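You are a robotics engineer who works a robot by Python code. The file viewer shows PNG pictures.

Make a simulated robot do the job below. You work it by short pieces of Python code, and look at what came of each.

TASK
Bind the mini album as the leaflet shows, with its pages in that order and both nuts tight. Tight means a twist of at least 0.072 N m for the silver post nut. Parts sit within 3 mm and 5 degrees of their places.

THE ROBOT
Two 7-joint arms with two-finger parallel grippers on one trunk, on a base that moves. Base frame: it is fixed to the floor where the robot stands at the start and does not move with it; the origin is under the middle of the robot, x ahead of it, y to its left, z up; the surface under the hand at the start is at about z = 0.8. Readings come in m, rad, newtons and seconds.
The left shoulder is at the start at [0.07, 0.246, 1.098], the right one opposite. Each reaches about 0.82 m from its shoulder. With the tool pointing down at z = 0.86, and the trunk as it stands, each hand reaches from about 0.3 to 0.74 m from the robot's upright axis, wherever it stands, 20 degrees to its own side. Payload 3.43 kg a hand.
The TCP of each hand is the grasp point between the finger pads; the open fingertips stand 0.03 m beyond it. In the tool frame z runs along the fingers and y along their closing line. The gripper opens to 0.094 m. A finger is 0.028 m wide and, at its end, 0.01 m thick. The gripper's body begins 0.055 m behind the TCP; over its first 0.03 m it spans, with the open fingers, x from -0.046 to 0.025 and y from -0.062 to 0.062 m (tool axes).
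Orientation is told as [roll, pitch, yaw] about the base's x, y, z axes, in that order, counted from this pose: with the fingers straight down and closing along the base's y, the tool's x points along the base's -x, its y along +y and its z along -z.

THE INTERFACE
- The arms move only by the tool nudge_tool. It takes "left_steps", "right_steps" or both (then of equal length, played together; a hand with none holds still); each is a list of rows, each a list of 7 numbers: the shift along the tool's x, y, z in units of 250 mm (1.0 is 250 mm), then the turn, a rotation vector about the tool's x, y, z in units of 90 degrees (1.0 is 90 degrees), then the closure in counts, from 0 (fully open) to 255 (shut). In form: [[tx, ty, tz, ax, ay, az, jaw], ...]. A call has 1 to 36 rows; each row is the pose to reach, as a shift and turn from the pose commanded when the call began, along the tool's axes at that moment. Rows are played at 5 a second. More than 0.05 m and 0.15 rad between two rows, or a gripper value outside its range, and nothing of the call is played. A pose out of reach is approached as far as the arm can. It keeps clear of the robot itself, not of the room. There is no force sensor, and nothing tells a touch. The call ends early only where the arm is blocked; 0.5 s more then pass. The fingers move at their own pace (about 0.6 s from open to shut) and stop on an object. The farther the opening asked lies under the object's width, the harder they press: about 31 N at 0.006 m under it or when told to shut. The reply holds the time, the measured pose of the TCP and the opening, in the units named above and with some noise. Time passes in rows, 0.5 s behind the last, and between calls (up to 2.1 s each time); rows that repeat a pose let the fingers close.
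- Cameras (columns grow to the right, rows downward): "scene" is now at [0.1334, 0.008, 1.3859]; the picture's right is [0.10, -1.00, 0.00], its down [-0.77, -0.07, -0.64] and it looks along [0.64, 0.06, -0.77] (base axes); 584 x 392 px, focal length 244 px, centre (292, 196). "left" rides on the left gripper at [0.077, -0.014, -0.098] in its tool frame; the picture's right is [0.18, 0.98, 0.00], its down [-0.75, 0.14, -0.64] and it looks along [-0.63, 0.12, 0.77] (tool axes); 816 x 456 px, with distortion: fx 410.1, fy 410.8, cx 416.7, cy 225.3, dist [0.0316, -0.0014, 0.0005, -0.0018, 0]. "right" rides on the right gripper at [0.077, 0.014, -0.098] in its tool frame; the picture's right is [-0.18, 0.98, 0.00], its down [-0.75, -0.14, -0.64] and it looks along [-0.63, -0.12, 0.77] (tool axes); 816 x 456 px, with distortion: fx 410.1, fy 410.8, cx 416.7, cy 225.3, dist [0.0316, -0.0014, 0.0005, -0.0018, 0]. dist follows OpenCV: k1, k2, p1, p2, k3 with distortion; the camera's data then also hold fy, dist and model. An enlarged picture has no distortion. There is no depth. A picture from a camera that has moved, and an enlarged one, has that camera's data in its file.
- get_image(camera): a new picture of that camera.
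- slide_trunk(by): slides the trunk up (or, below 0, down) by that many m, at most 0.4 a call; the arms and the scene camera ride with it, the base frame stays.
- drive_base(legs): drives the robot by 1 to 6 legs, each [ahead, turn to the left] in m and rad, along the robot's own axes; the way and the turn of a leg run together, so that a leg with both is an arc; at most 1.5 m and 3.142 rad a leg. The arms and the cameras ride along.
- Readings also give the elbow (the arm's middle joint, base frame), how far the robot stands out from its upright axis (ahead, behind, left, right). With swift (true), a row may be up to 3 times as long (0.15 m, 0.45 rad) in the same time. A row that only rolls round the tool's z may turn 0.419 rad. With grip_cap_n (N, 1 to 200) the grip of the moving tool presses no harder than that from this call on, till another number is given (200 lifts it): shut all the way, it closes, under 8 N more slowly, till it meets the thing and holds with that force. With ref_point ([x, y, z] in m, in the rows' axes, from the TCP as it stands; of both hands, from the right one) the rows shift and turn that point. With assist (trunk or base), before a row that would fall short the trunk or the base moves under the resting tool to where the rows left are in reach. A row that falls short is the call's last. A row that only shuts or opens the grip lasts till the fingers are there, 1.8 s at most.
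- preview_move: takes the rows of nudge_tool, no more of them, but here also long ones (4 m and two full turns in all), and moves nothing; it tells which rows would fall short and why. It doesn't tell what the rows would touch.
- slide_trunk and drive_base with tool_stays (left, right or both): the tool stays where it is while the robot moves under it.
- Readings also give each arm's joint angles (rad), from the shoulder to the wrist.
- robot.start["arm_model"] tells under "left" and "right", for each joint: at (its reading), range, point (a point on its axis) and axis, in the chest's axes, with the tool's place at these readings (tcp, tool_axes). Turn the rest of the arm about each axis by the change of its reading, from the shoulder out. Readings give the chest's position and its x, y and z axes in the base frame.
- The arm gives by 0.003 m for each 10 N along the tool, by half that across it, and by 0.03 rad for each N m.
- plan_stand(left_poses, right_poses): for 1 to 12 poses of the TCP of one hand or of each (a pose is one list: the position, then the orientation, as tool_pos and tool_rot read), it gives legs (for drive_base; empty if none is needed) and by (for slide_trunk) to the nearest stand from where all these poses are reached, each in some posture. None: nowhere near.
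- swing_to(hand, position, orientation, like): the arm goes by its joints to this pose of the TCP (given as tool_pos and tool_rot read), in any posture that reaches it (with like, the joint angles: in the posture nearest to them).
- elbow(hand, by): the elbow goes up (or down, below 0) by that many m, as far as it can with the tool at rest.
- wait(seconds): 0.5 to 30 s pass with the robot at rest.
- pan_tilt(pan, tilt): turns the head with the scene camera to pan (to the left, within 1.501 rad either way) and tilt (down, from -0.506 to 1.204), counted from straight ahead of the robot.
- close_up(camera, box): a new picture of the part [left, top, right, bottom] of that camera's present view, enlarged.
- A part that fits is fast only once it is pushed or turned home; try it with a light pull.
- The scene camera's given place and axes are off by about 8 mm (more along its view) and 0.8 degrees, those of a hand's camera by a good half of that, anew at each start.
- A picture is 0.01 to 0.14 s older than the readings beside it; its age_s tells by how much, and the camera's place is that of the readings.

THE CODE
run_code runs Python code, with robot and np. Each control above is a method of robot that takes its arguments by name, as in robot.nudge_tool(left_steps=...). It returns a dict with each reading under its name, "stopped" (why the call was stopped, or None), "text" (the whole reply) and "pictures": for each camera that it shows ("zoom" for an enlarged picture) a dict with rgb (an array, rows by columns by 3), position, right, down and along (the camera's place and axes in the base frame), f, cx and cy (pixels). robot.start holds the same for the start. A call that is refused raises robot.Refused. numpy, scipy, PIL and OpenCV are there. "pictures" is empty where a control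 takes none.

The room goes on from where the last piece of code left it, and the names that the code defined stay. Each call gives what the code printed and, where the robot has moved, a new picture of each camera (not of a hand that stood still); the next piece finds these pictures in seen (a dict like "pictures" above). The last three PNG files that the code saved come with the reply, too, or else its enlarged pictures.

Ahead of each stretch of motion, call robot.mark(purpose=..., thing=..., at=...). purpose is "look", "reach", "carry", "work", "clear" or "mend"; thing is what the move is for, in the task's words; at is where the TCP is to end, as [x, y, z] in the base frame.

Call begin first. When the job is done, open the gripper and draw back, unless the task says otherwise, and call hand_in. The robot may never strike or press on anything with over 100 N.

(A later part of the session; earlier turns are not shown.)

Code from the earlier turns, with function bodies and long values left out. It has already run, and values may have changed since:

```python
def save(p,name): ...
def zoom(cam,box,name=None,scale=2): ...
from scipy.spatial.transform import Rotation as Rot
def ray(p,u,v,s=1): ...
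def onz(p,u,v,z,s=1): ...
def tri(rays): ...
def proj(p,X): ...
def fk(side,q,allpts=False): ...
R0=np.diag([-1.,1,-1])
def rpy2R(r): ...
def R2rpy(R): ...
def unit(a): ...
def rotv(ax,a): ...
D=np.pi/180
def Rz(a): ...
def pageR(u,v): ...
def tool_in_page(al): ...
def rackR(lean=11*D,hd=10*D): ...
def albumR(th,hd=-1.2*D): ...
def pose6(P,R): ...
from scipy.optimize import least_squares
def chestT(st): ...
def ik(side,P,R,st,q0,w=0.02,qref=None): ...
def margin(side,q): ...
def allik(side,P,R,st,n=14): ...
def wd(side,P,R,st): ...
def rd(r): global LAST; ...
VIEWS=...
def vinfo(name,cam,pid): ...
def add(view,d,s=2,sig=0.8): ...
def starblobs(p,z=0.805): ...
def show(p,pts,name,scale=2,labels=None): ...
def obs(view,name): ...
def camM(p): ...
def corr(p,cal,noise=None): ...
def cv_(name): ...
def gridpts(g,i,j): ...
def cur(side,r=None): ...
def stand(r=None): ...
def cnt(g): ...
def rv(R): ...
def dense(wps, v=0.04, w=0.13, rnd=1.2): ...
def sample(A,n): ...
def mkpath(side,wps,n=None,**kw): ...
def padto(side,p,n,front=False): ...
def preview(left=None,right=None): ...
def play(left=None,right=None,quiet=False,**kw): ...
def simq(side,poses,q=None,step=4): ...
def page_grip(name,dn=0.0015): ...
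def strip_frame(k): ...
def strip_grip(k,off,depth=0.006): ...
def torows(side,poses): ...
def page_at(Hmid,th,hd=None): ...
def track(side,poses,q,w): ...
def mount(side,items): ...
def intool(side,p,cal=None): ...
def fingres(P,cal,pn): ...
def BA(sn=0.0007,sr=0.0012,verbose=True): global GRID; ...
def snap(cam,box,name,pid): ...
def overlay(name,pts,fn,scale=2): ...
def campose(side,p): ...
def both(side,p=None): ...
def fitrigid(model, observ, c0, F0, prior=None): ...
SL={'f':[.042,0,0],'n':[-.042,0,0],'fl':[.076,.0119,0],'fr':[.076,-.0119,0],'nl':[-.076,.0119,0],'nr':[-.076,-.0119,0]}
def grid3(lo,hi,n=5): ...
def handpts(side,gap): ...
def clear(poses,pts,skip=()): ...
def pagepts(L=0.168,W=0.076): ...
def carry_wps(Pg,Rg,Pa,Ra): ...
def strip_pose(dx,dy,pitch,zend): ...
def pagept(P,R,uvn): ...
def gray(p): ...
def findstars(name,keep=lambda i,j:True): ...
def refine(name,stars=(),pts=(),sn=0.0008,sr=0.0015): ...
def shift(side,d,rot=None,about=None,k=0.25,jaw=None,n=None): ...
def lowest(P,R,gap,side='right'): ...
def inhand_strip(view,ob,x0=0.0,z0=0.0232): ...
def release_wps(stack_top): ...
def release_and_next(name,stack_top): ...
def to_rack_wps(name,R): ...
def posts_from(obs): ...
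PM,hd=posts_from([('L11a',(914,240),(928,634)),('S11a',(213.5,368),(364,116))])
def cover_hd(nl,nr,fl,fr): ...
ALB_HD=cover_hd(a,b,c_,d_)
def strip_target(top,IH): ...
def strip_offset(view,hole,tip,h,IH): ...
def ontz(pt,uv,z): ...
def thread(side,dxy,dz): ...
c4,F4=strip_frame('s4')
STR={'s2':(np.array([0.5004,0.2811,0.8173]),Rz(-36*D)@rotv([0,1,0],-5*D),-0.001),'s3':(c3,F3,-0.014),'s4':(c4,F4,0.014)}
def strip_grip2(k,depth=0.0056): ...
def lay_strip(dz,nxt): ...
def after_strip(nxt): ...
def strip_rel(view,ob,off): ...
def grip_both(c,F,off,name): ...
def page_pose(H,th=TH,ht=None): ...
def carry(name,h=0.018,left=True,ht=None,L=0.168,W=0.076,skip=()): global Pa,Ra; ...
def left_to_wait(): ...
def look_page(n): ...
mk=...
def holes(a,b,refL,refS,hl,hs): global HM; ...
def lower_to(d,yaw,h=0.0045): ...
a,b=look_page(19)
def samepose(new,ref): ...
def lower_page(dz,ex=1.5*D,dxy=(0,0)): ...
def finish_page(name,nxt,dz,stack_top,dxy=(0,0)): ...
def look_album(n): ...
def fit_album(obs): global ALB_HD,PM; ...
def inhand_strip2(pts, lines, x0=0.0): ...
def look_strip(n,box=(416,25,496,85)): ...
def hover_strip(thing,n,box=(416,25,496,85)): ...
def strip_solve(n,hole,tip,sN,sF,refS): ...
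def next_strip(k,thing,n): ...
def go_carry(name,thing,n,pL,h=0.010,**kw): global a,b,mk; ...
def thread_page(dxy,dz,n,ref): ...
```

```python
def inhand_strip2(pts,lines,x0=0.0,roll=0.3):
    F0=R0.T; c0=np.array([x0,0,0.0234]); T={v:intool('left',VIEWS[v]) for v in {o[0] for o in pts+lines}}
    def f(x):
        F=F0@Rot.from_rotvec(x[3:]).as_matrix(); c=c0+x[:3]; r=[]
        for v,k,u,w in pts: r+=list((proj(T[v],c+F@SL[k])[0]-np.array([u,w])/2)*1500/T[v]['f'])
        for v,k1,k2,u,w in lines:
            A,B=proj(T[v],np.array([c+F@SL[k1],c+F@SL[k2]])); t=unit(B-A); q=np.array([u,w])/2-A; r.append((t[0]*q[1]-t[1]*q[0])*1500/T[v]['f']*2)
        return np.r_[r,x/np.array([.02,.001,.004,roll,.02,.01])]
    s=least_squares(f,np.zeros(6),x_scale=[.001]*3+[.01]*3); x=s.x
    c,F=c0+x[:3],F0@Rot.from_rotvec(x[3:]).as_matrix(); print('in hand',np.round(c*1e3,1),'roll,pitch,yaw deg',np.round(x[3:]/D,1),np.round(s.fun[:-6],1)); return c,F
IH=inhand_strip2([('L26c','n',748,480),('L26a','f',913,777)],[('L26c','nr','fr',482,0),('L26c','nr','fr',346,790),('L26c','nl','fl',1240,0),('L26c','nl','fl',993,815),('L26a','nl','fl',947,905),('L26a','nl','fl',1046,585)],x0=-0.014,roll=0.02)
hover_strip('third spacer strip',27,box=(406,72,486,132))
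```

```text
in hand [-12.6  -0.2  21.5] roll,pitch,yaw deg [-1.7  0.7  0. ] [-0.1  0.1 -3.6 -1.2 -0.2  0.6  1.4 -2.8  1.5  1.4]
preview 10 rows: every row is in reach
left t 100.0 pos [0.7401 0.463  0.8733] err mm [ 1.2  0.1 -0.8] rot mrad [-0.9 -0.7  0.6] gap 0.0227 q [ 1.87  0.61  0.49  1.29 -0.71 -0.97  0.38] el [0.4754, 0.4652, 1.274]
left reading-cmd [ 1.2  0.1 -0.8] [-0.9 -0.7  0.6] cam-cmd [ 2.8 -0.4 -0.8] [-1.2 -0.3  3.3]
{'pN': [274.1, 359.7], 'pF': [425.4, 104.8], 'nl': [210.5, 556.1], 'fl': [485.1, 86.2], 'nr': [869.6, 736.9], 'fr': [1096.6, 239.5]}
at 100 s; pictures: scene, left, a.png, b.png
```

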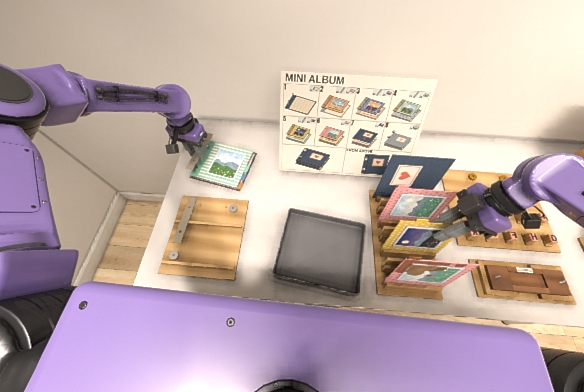

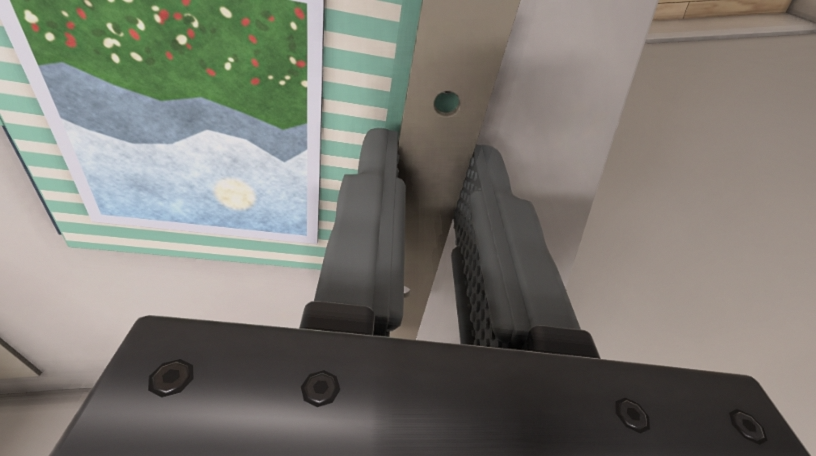

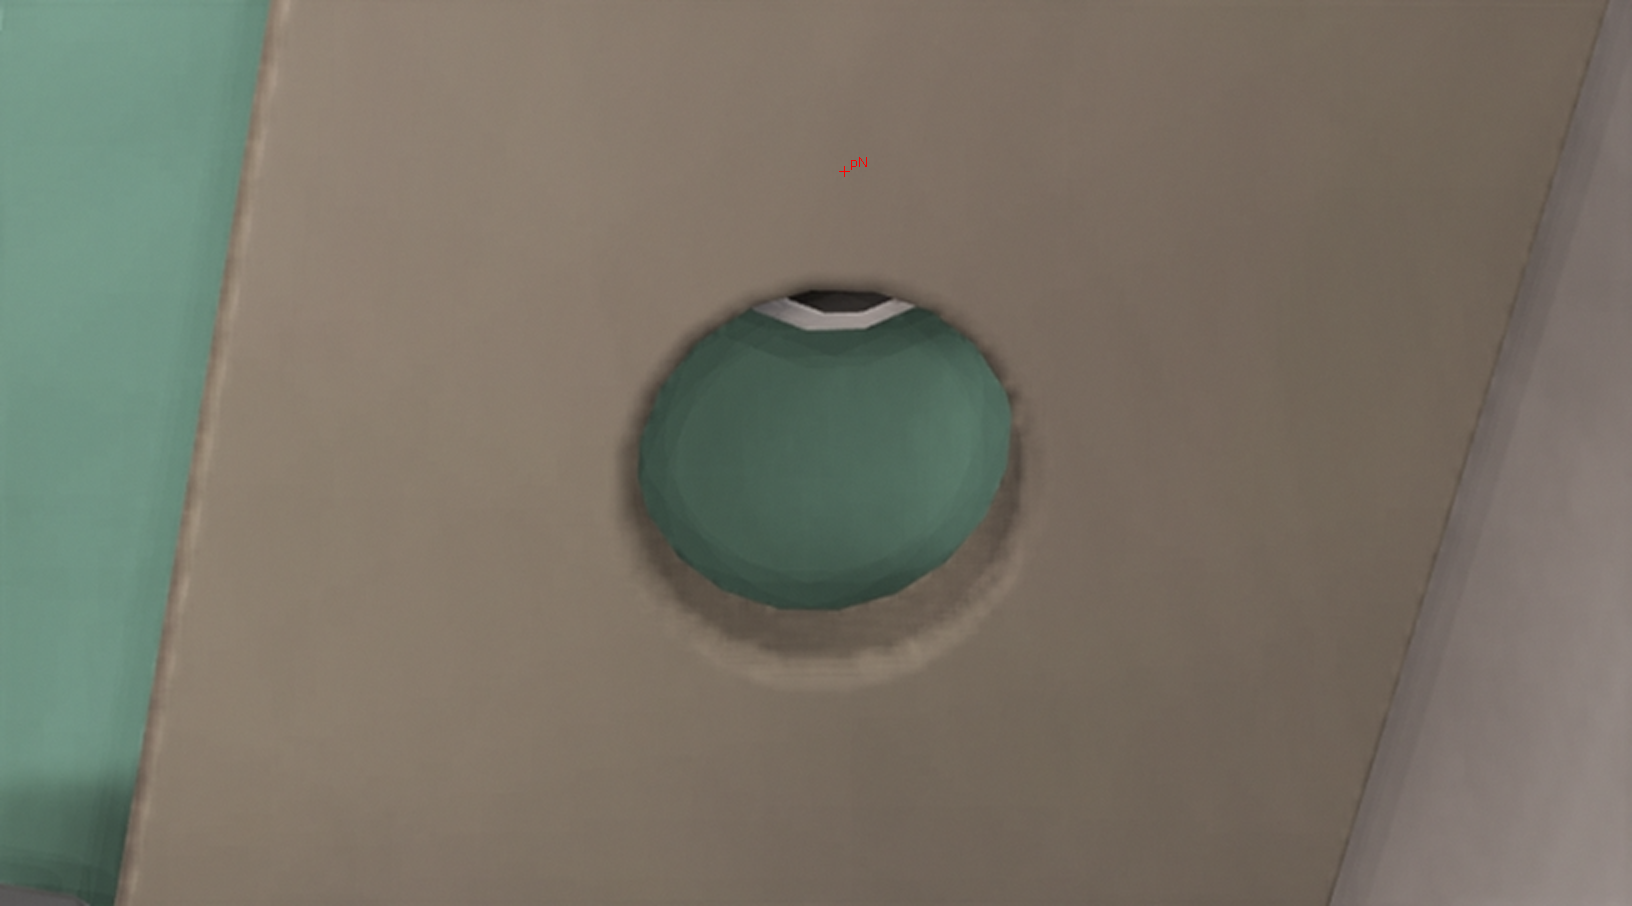

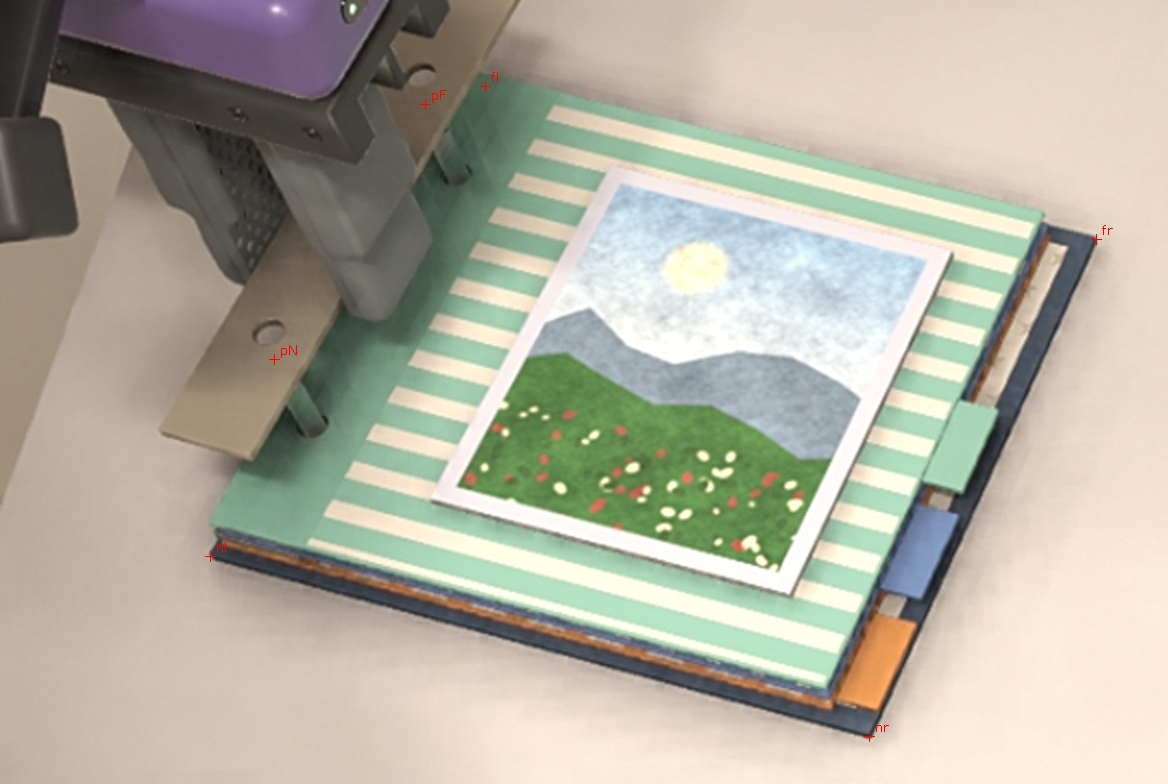

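```python
dl,h=strip_solve(27,(828,475),(848,220),(268,333),(420,75),{'nl':(210,556),'nr':(870,736),'fr':(1096,239)})
```

```text
S27a 3 noise [-0.1  0.  -0.   0.1  0.2 -0.5] rms px 0.15
h 0.009000000000000001 left [ 1.43 -0.94] scene [ 1.78 -1.01] far [ 2.33 -0.54]
at 100 s; pictures: none, as the robot has not moved
```

```python
play(left=thread('left',np.array([-0.001,0.0011]),0.009)); look_strip(28,box=(406,72,486,132))
```

```text
left t 101.1 pos [0.7387 0.4635 0.8644] err mm [ 0.8 -0.5 -0.7] rot mrad [-0.8  1.3  0.6] gap 0.0227 q [ 1.85  0.6   0.48  1.28 -0.71 -0.95  0.37] el [0.4777, 0.465, 1.2669]
left reading-cmd [ 0.8 -0.5 -0.7] [-0.8  1.3  0.6] cam-cmd [ 1.3 -1.   0.2] [-1.3  0.2  0.3]
{'pN': [273.8, 359.6], 'pF': [425.1, 104.7], 'nl': [210.2, 556.0], 'fl': [484.8, 86.0], 'nr': [869.3, 736.8], 'fr': [1096.3, 239.2]}
at 101 s; pictures: scene, left, a.png, b.png
```

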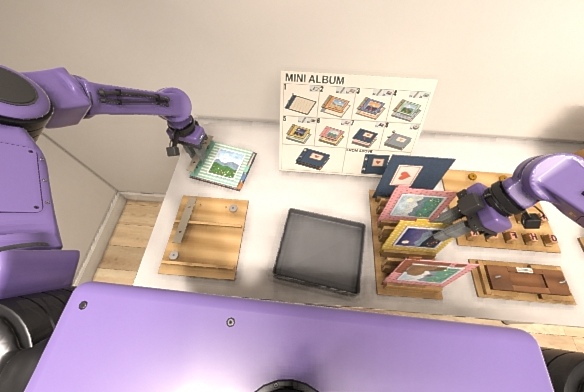

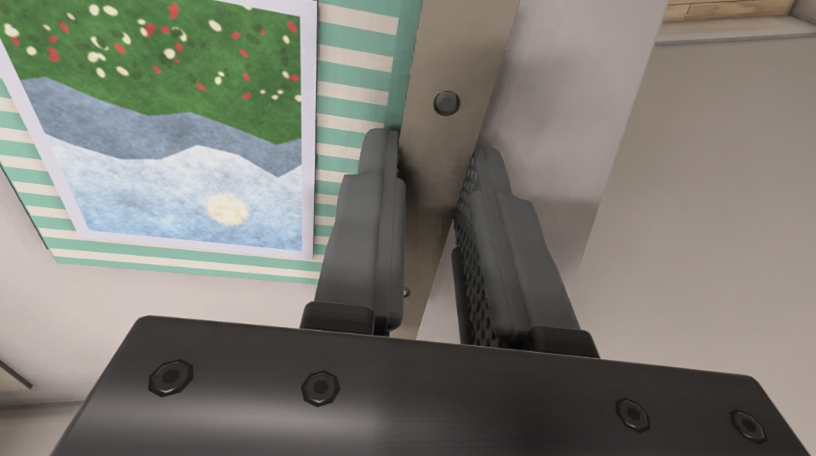

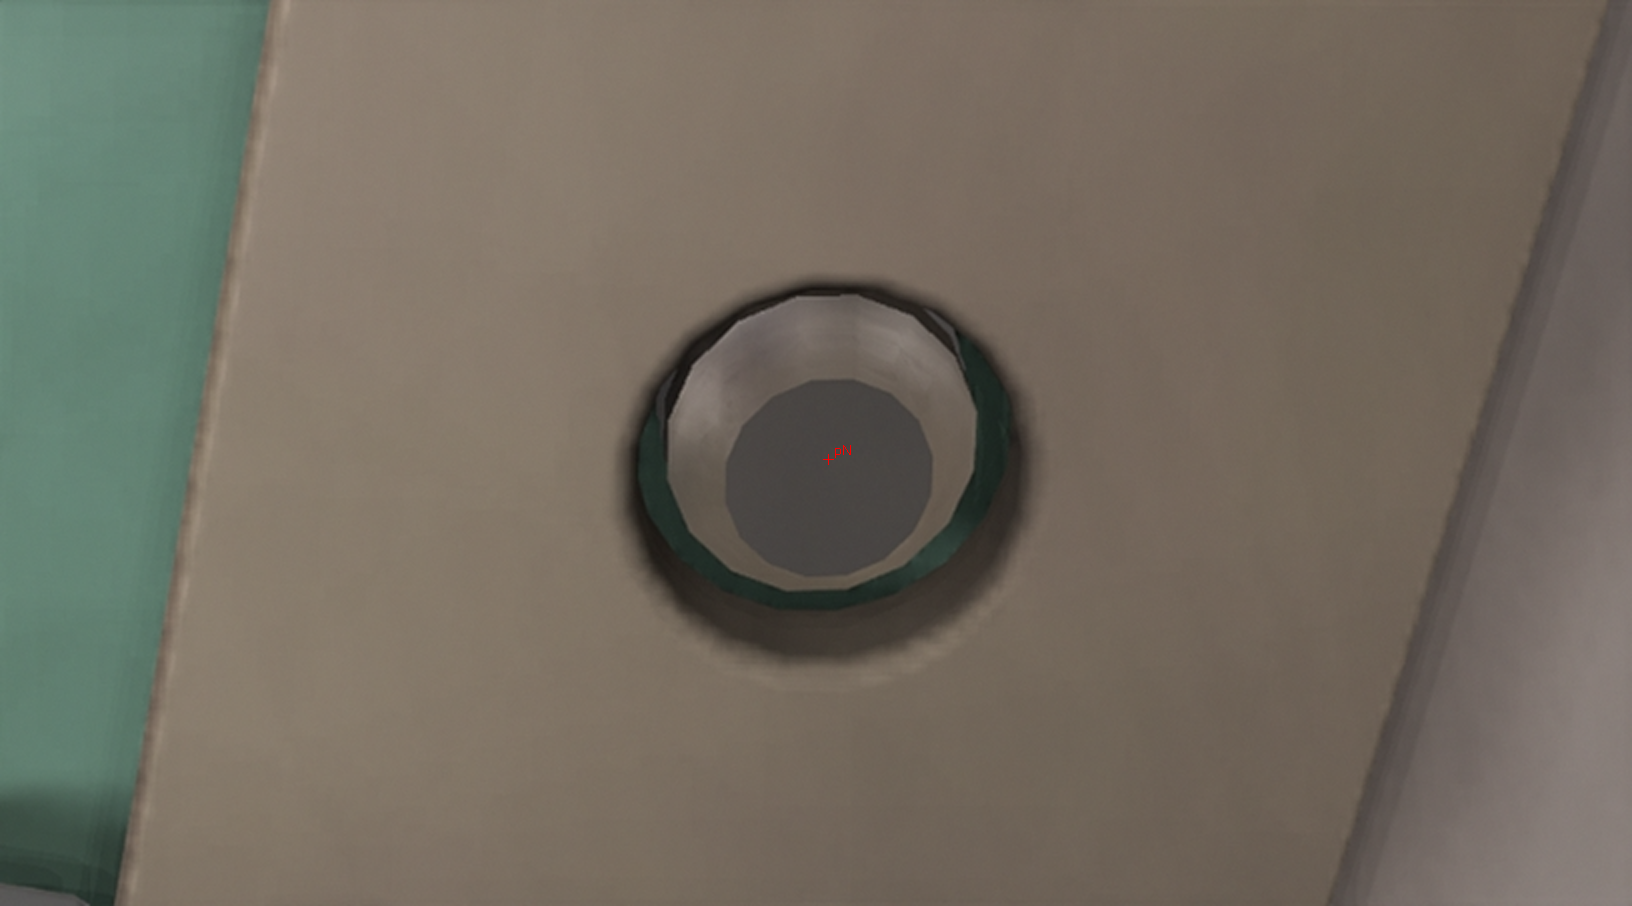

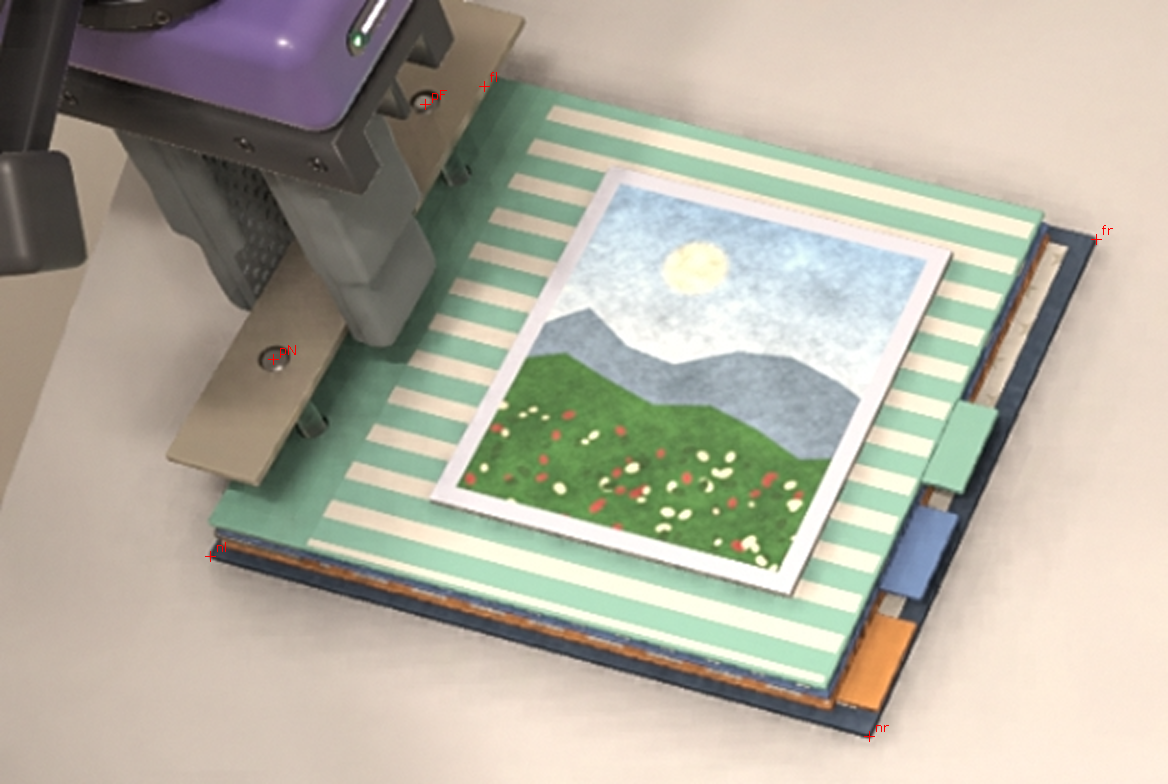

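```python
STR['s4']=(c4,F4,-0.028)
play(left=lay_strip(0.017,None))
next_strip('s4','fourth spacer strip',29)
```

```text
left t 102.4 pos [0.7393 0.4639 0.847 ] err mm [ 1.4 -0.1 -1.1] rot mrad [-0.8  1.3  2.6] gap 0.0328 q [ 1.8   0.59  0.49  1.24 -0.71 -0.93  0.35] el [0.4814, 0.4624, 1.2574]
preview 12 rows: every row is in reach
left t 105.3 pos [0.5101 0.409  0.8774] err mm [ 0.5 -1.8 -0.7] rot mrad [-2.1  0.3 -1.4] gap 0.0328 q [ 2.39  0.77 -0.03  2.17 -1.14 -0.69  0.92] el [0.3905, 0.5018, 1.3557]
left reading-cmd [ 0.5 -1.8 -0.7] [-2.1  0.3 -1.4] cam-cmd [ 3.6 -2.9 -0.6] [-1.2 -1.1 -1.9]
{'f': [669.5, 714.7], 'n': [770.8, 273.9], 'fl': [701.2, 841.0], 'fr': [582.1, 828.1], 'nl': [935.0, 14.4], 'nr': [732.8, -26.5]}
{'pN': [210.7, 358.8], 'pF': [361.1, 105.5], 'nl': [147.5, 554.0], 'fl': [420.4, 87.1], 'nr': [802.5, 733.6], 'fr': [1028.1, 239.3]}
at 105 s; pictures: scene, left, a.png, b.png
```

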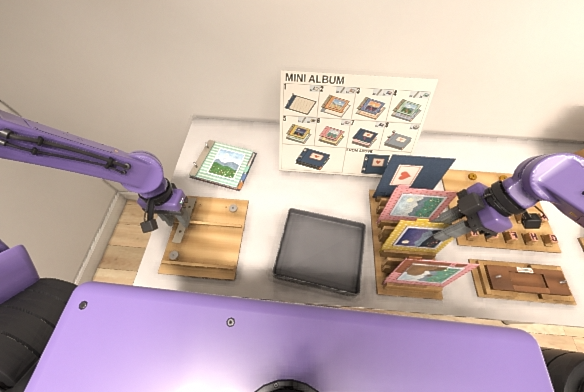

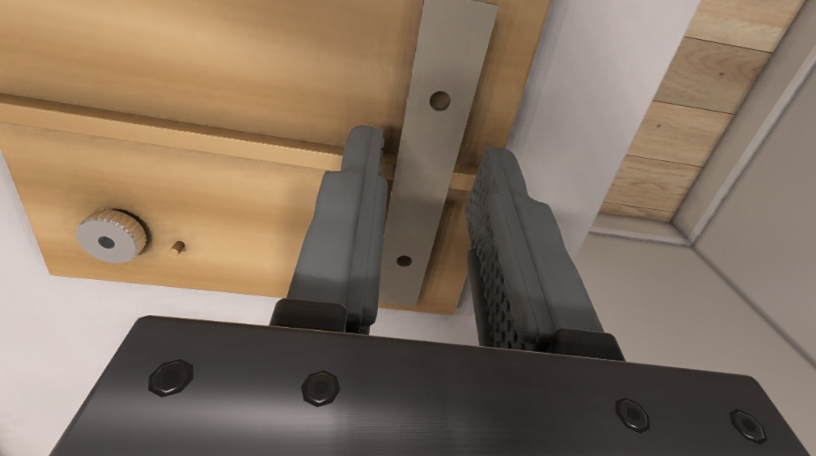

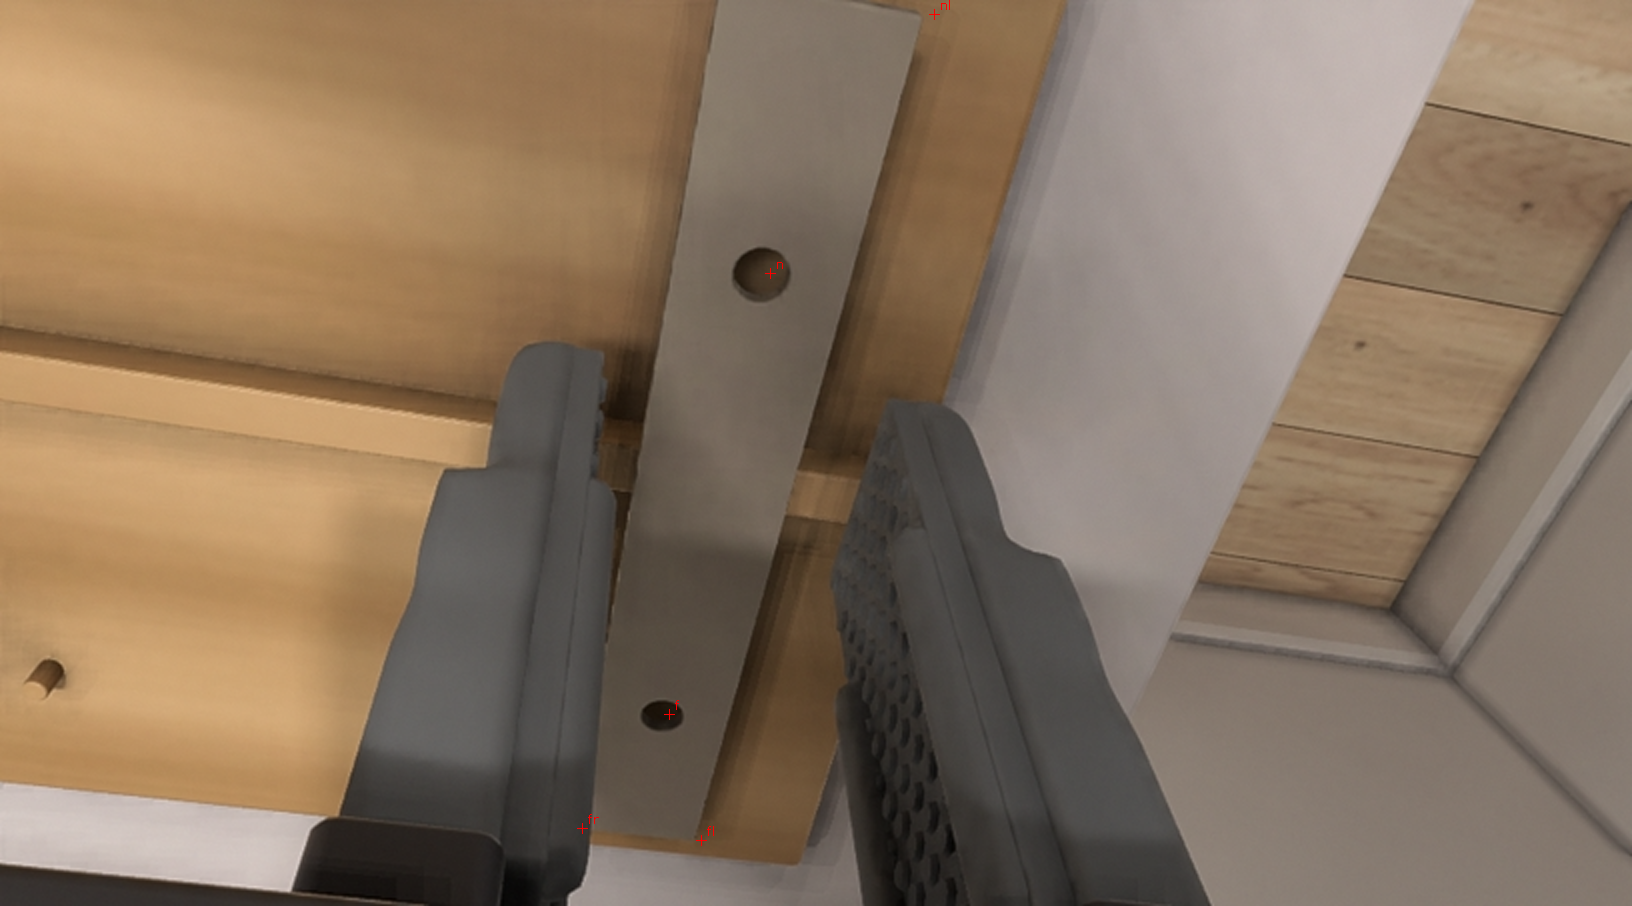

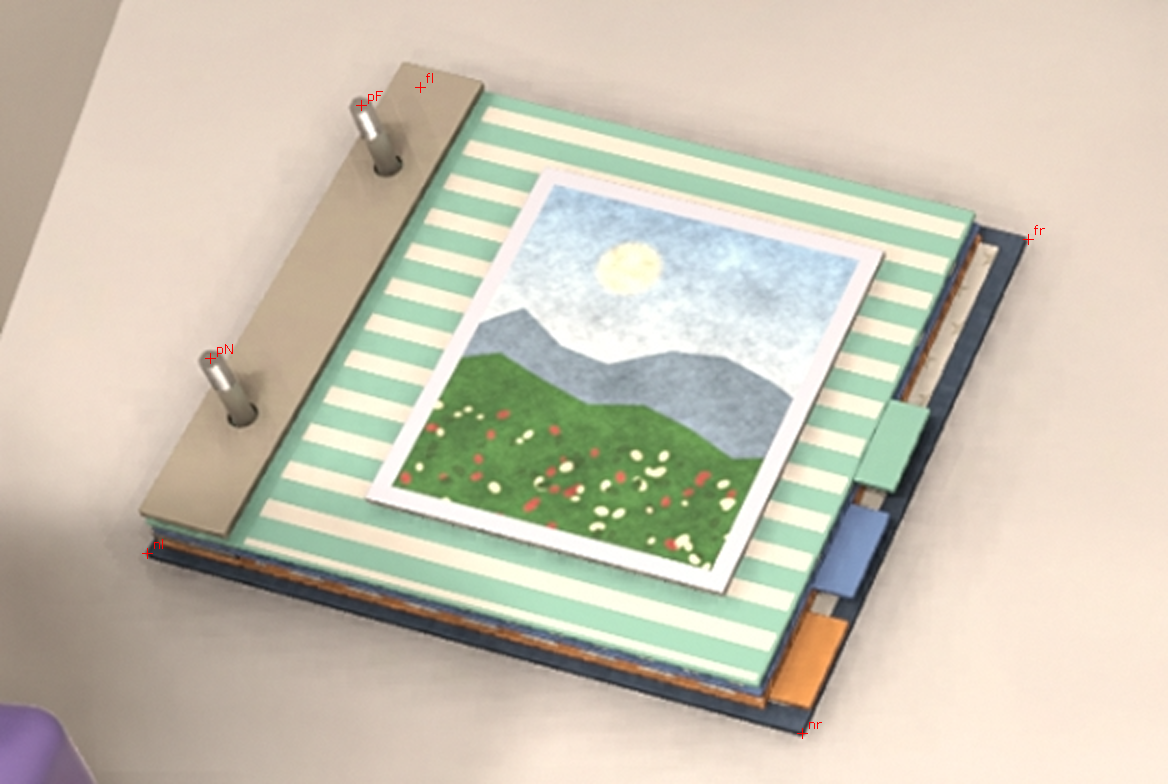

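```python
c,F=strip_rel('L29a',{'n':(761,275),'f':(662,716),'fl':(694,839),'nl':(921,17)},-0.028)
grip_both(c,F,-0.030,'yellow')
```

```text
strip in tool [-25.6   2.3  53.8] [ 1.8  0.3 -2.2] [-0.5  0.1  0.  -0.8  0.2  0.6  0.3  0.1  0.2  0.2  0.1 -0.2  0.   0. ]
right reading-cmd [ 0.1 -0.6  0.2] [-0.8  2.4 -0.5] cam-cmd [-0.6  0.2  0.7] [-1.2  0.  -3.4]
left t 107.5 pos [0.5009 0.4134 0.8468] err mm [-0.2  1.9 -1.8] rot mrad [-2.1  0.3 -1.4] gap 0.0229 q [ 2.27  0.77 -0.02  2.14 -1.25 -0.61  0.97] el [0.406, 0.5018, 1.339]
right t 107.5 pos [ 0.6285 -0.2468  0.9755] err mm [-0.5 -0.6  0.1] rot mrad [-0.3  7.   2.6] gap 0.0055 q [ 1.61  1.65  1.28  2.13 -0.75 -1.59 -0.69] el [0.3971, -0.4974, 1.2188]
at 108 s; pictures: scene, right, left
```

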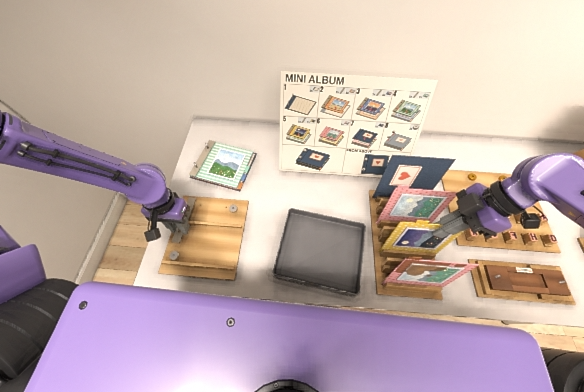

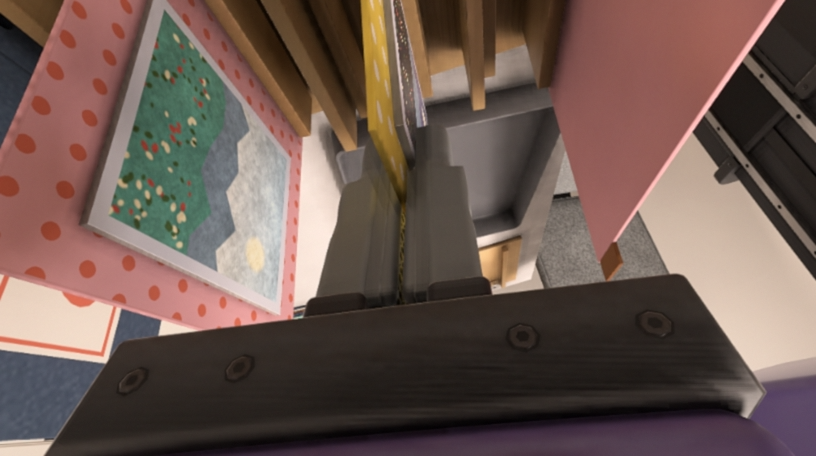

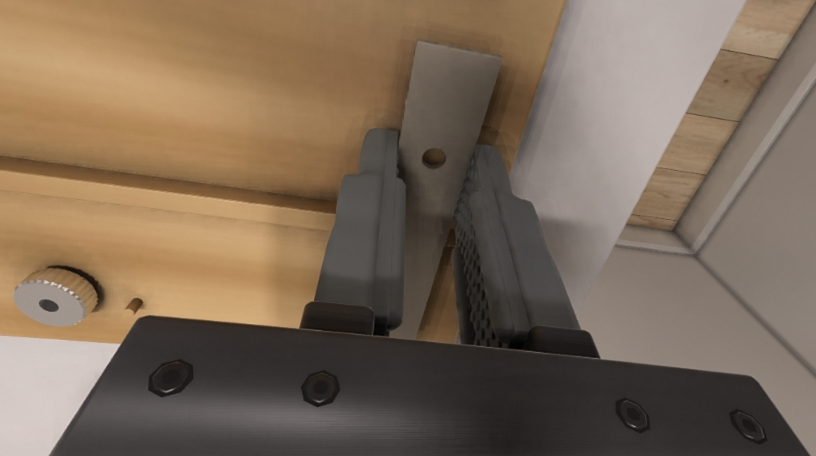

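```python
go_carry('yellow','yellow page and fourth spacer strip',30,left_to_wait(),h=0.011)
snap('left',[255,55,295,90],'L30b','L30'); overlay('L30b',{'pN':mk['pN']},'c.png',scale=1)
```

```text
29 page {'table': (0.05, 25), 'tray': (0.041, 1), 'rack': (0.019, 0)} 
hand {'table': (0.055, 28), 'board': (0.035, 28), 'pink': (0.033, 0), 'stain': (0.051, 0)}
preview 29 rows: every row is in reach
left t 113.8 pos [0.6885 0.5448 0.9894] err mm [-1.5 -0.2 -0.6] rot mrad [-3.1 -1.9 -4.7] gap 0.0229 q [ 2.29  0.84  0.3   1.45 -0.6  -1.21  0.26] el [0.394, 0.5074, 1.3408]
right t 113.8 pos [0.7193 0.3206 0.8924] err mm [-0.2 -1.  -1.8] rot mrad [-4.2 -2.9  0.2] gap 0.0058 q [ 1.36 -0.15  0.87  1.18 -0.84  0.71  0.62] el [0.6029, -0.1005, 1.1503]
{'pN': [837.8, 276.6], 'pF': [855.2, 721.5], 'nl': [981.1, -34.9], 'fl': [967.3, 763.0], 'nr': [-278.4, -278.2], 'fr': [94.6, 646.6]}
{'pN': [300.8, 456.3], 'pF': [440.1, 221.2], 'nl': [242.1, 637.2], 'fl': [494.9, 203.8], 'nr': [849.6, 803.9], 'fr': [1058.6, 345.2]}
right reading-cmd [-0.2 -1.  -1.8] [-4.2 -2.9  0.2] cam-cmd [-0.3 -1.6 -1.5] [-3.6 -3.1 -0.4]
at 114 s; pictures: scene, right, left, a.png, b.png, c.png
```

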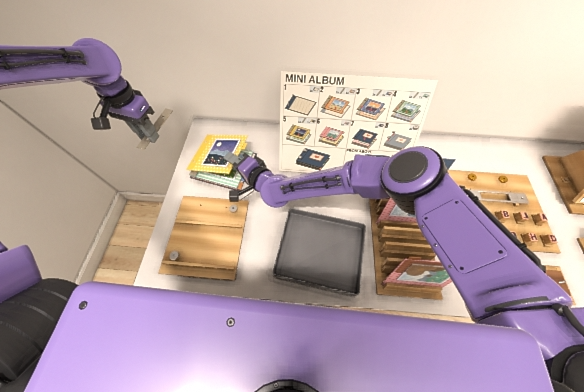

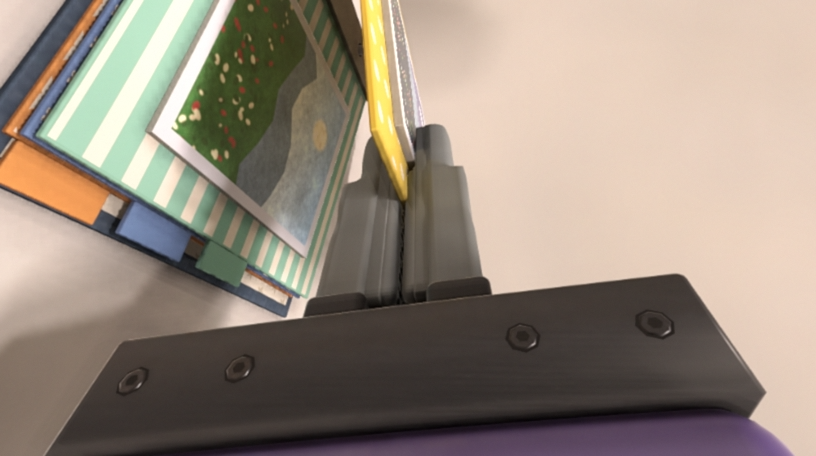

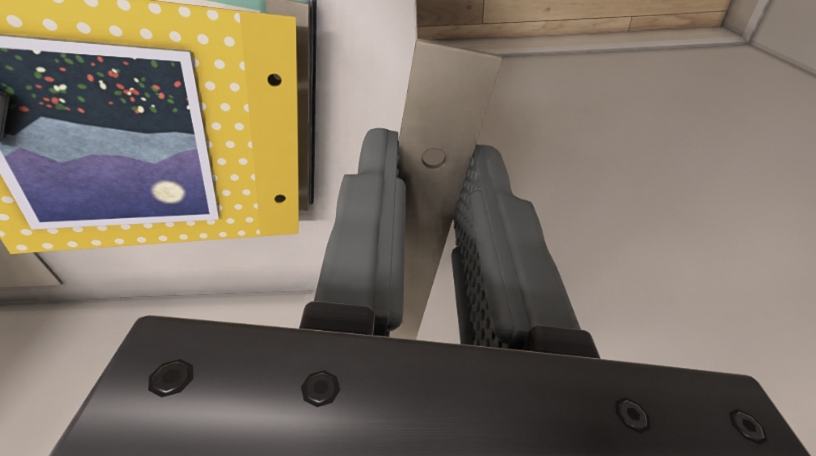

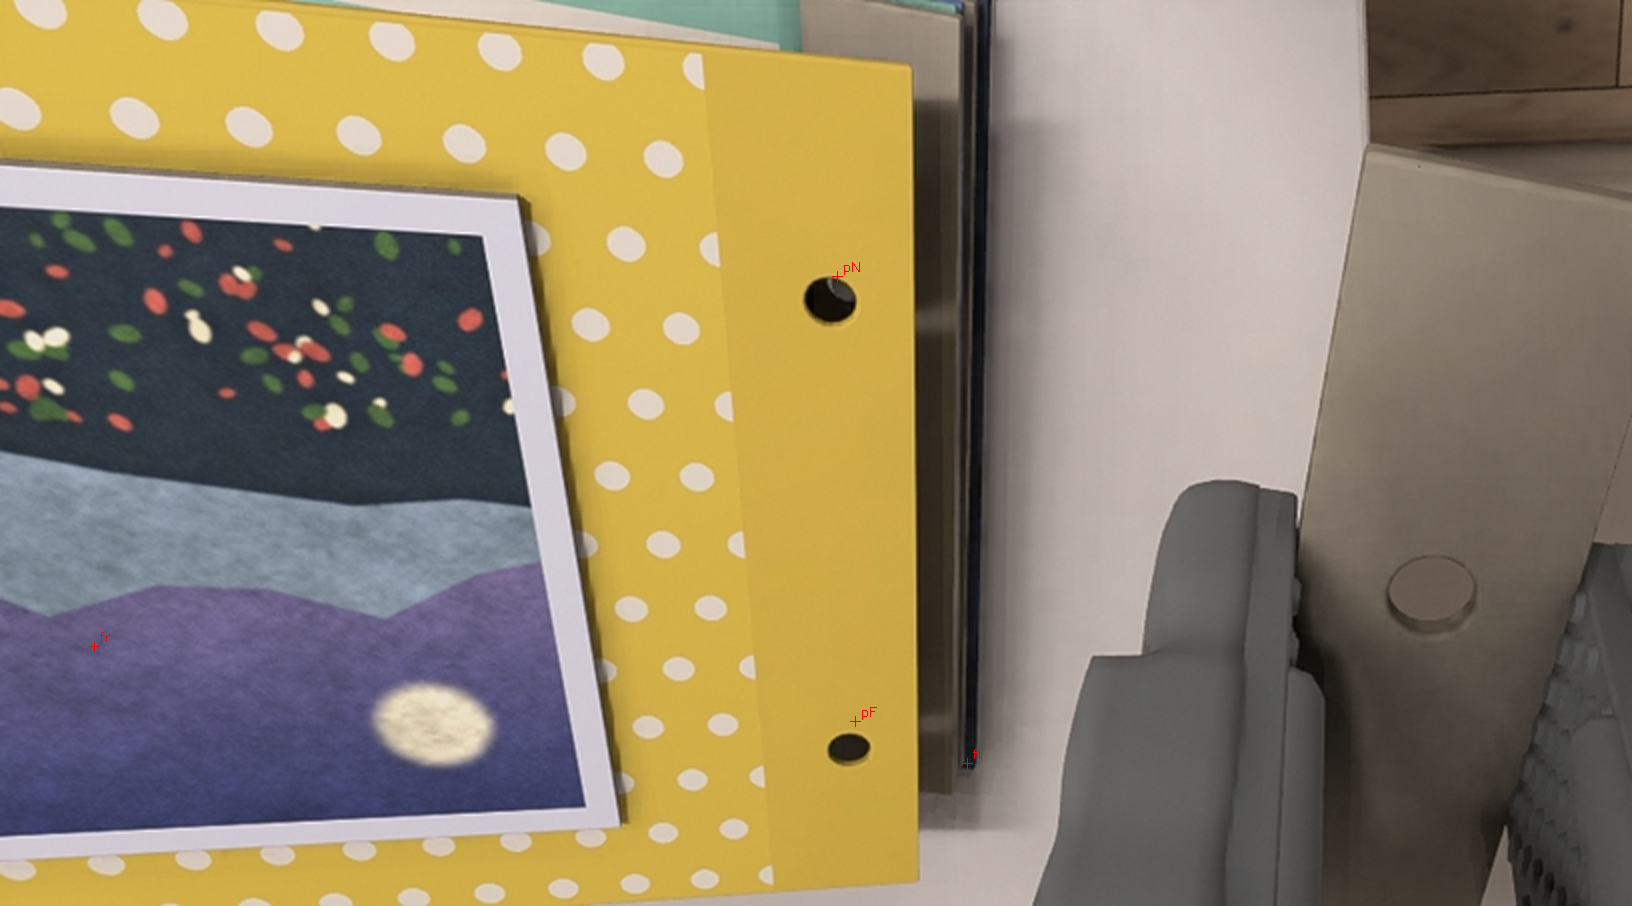

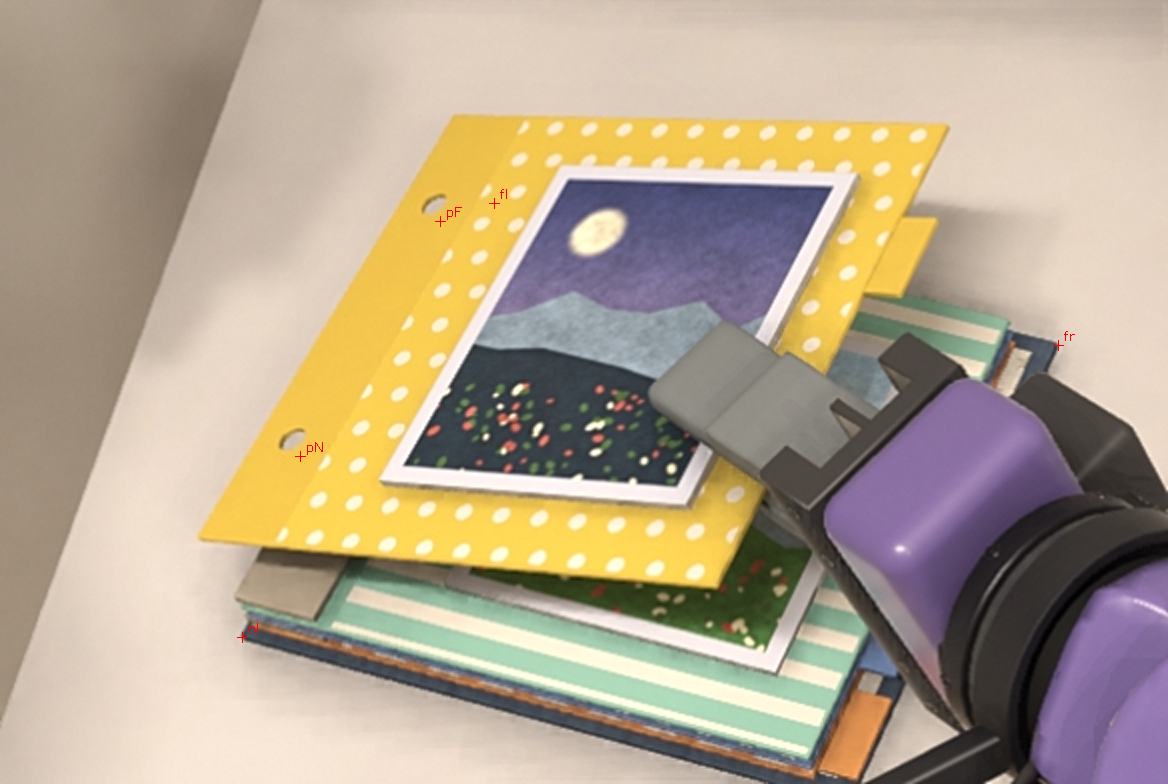

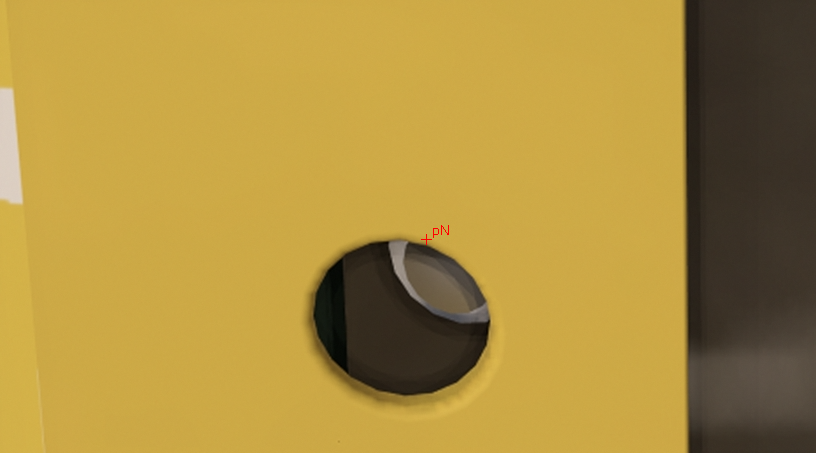

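```python
d,yaw=holes(a,b,{'fl':(974,769),'pN':(844.5,284.8)},{'nl':(241,635),'fr':(1058,342)},[(830.5,301.5),(849,750)],[(292,439),(434,204)])
```

```text
L30a 2 noise [-0.6 -0.8 -0.5 -0.7  0.8 -1.8] rms px 0.26
S30a 2 noise [-0.1 -0.  -0.3 -0.2  0.7 -0.4] rms px 0.13
pN [-0.02 -0.4   6.94] miss 0.1
pF [ 0.02 -0.7   6.68] miss 0.41
yaw off mrad -3.6
at 114 s; pictures: none, as the robot has not moved
```

```python
thread_page([-0.0001,0.0],0.010,31,'L30a')
```

```text
right t 115.1 pos [0.7194 0.3219 0.884 ] err mm [ 0.   0.3 -0.2] rot mrad [-4.2 -2.9  0.2] gap 0.0058 q [ 1.34 -0.16  0.87  1.15 -0.86  0.7   0.64] el [0.5967, -0.0978, 1.141]
right reading-cmd [ 0.   0.3 -0.2] [-4.2 -2.9  0.2] cam-cmd [-0.   0.4  0.1] [-4.1 -1.9 -0.9]
at 115 s; pictures: scene, right, a.png, b.png
```

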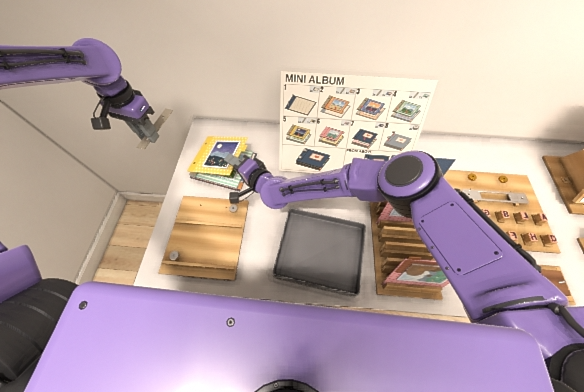

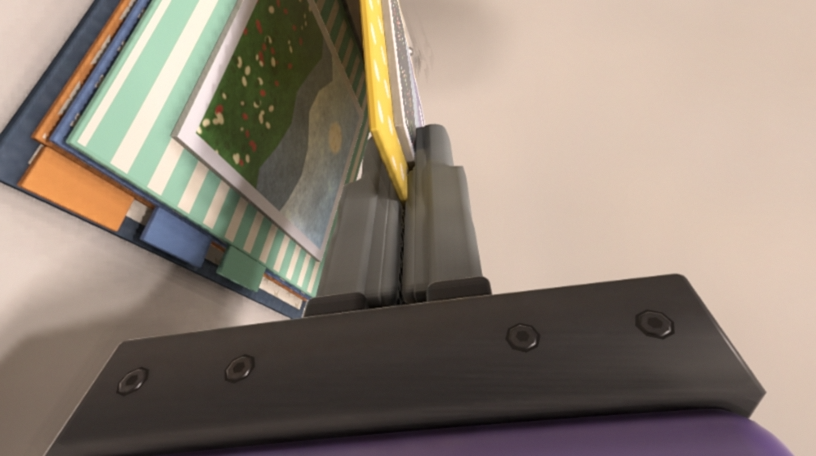

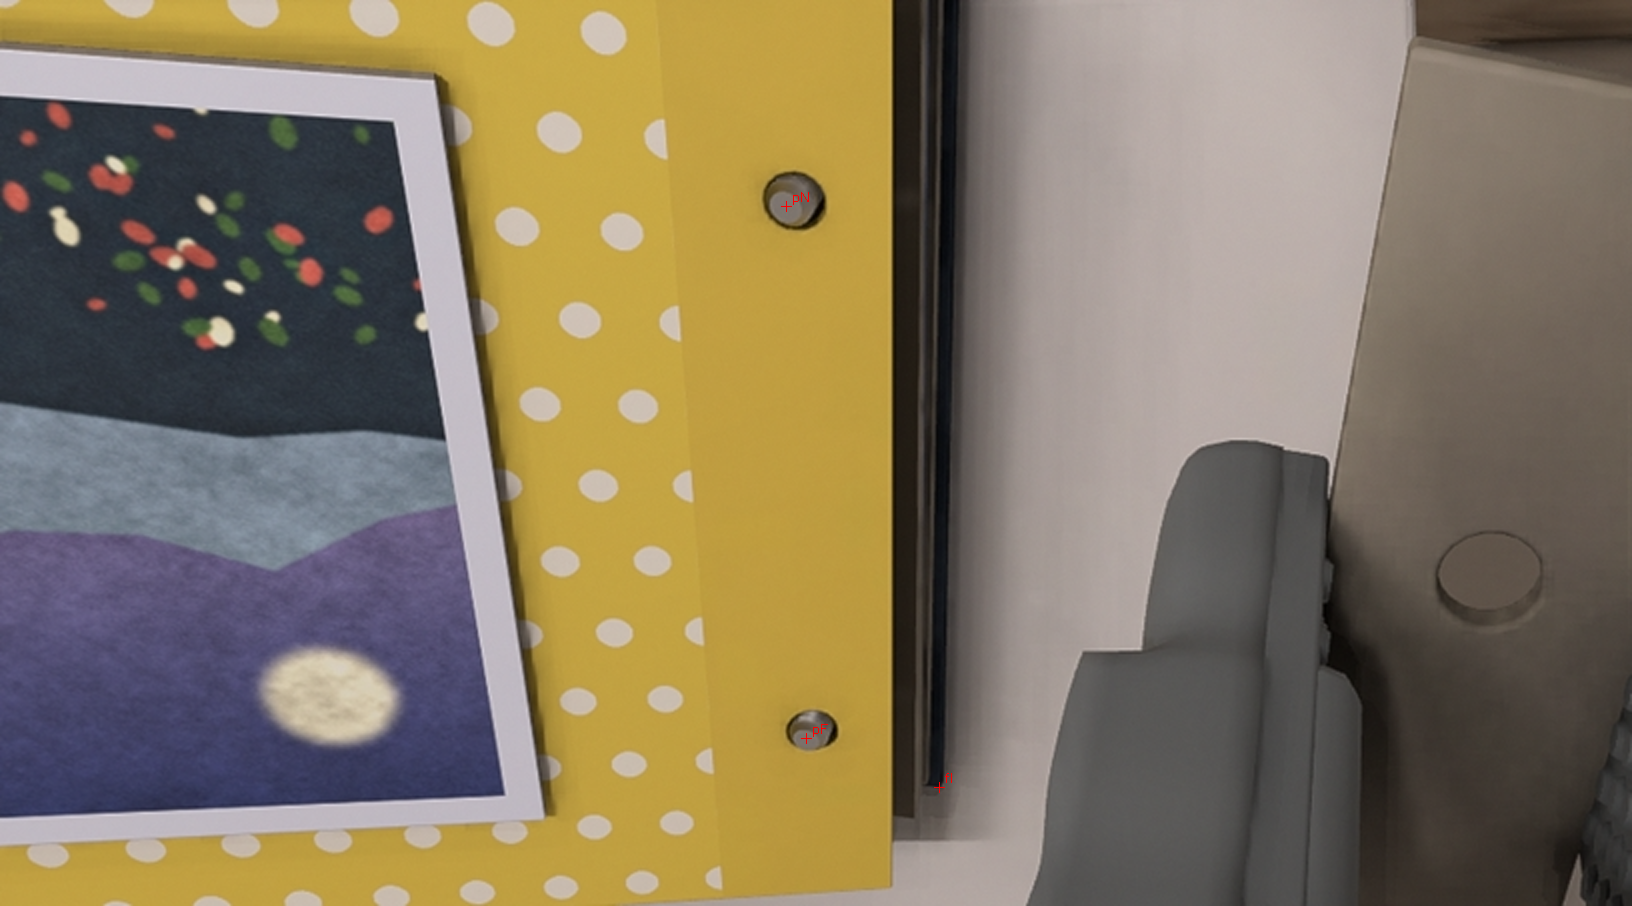

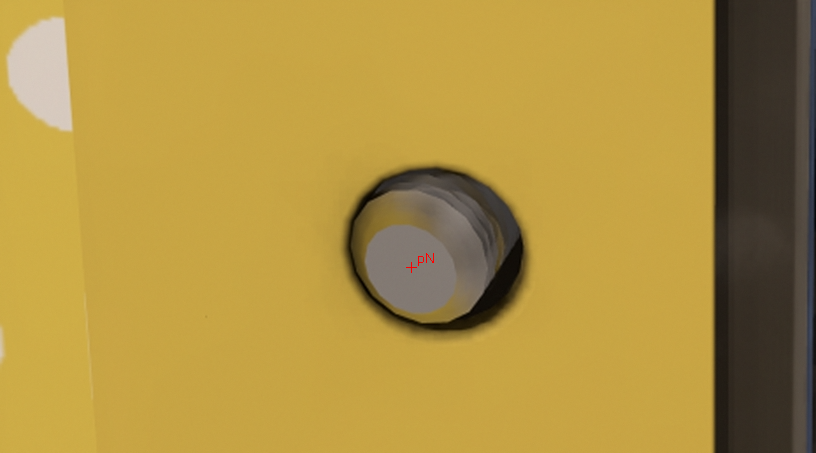

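```python
def height_at(view,uv,u,v):
    X=PM+albumR(0,ALB_HD)@[u,v,0]; o,d=ray(cv_(view),*uv,2); t=np.linalg.lstsq(d[:2,None],(X-o)[:2],rcond=None)[0][0]; return (o+d*t)[2]
print('strip3 top',height_at('S29a',(141,511),-.012,-.076),height_at('S29a',(241,415),0,-.042),height_at('S29a',(387,165),0,.042))
finish_page('yellow','pink',0.012,0.8215)
look_album(32)
snap('left',[385,30,525,185],'L32c','L32'); show(VIEWS['L32c'],[],'c.png')
```

```text
strip3 top 0.8186106235581156 0.8197235777019157 0.8197444682784136
opening 0.056 low finger 0.8291225621141781
3 34 {'leaflet': (0.059, 9), 'table': (0.038, 2), 'tray': (0.041, 10), 'board': (0.023, 2), 'cover': (0.032, 36)}
right t 116.1 pos [0.7208 0.3241 0.8765] err mm [1.4 1.5 0.6] rot mrad [ 3.7 -0.3  2.2] gap 0.0058 q [ 1.32 -0.18  0.86  1.12 -0.85  0.68  0.65] el [0.5966, -0.0927, 1.1385]
preview 34 rows: every row is in reach
right t 124.6 pos [ 0.7138 -0.2287  0.9745] err mm [ 0.5  1.8 -0.9] rot mrad [2.1 3.6 0.9] gap 0.0235 q [ 2.26 -0.09 -0.52  1.82 -2.63  1.35  0.2 ] el [0.5794, -0.1608, 1.3905]
{'pN': [578.2, 195.1], 'pF': [590.3, 508.6], 'nl': [679.1, -24.5], 'fl': [669.2, 537.8], 'nr': [-208.5, -195.9], 'fr': [54.1, 455.8]}
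{'pN': [211.5, 359.7], 'pF': [361.8, 106.5], 'nl': [148.3, 554.8], 'fl': [421.0, 88.0], 'nr': [803.1, 734.3], 'fr': [1028.5, 240.2]}
at 125 s; pictures: scene, right, a.png, b.png, c.png
```

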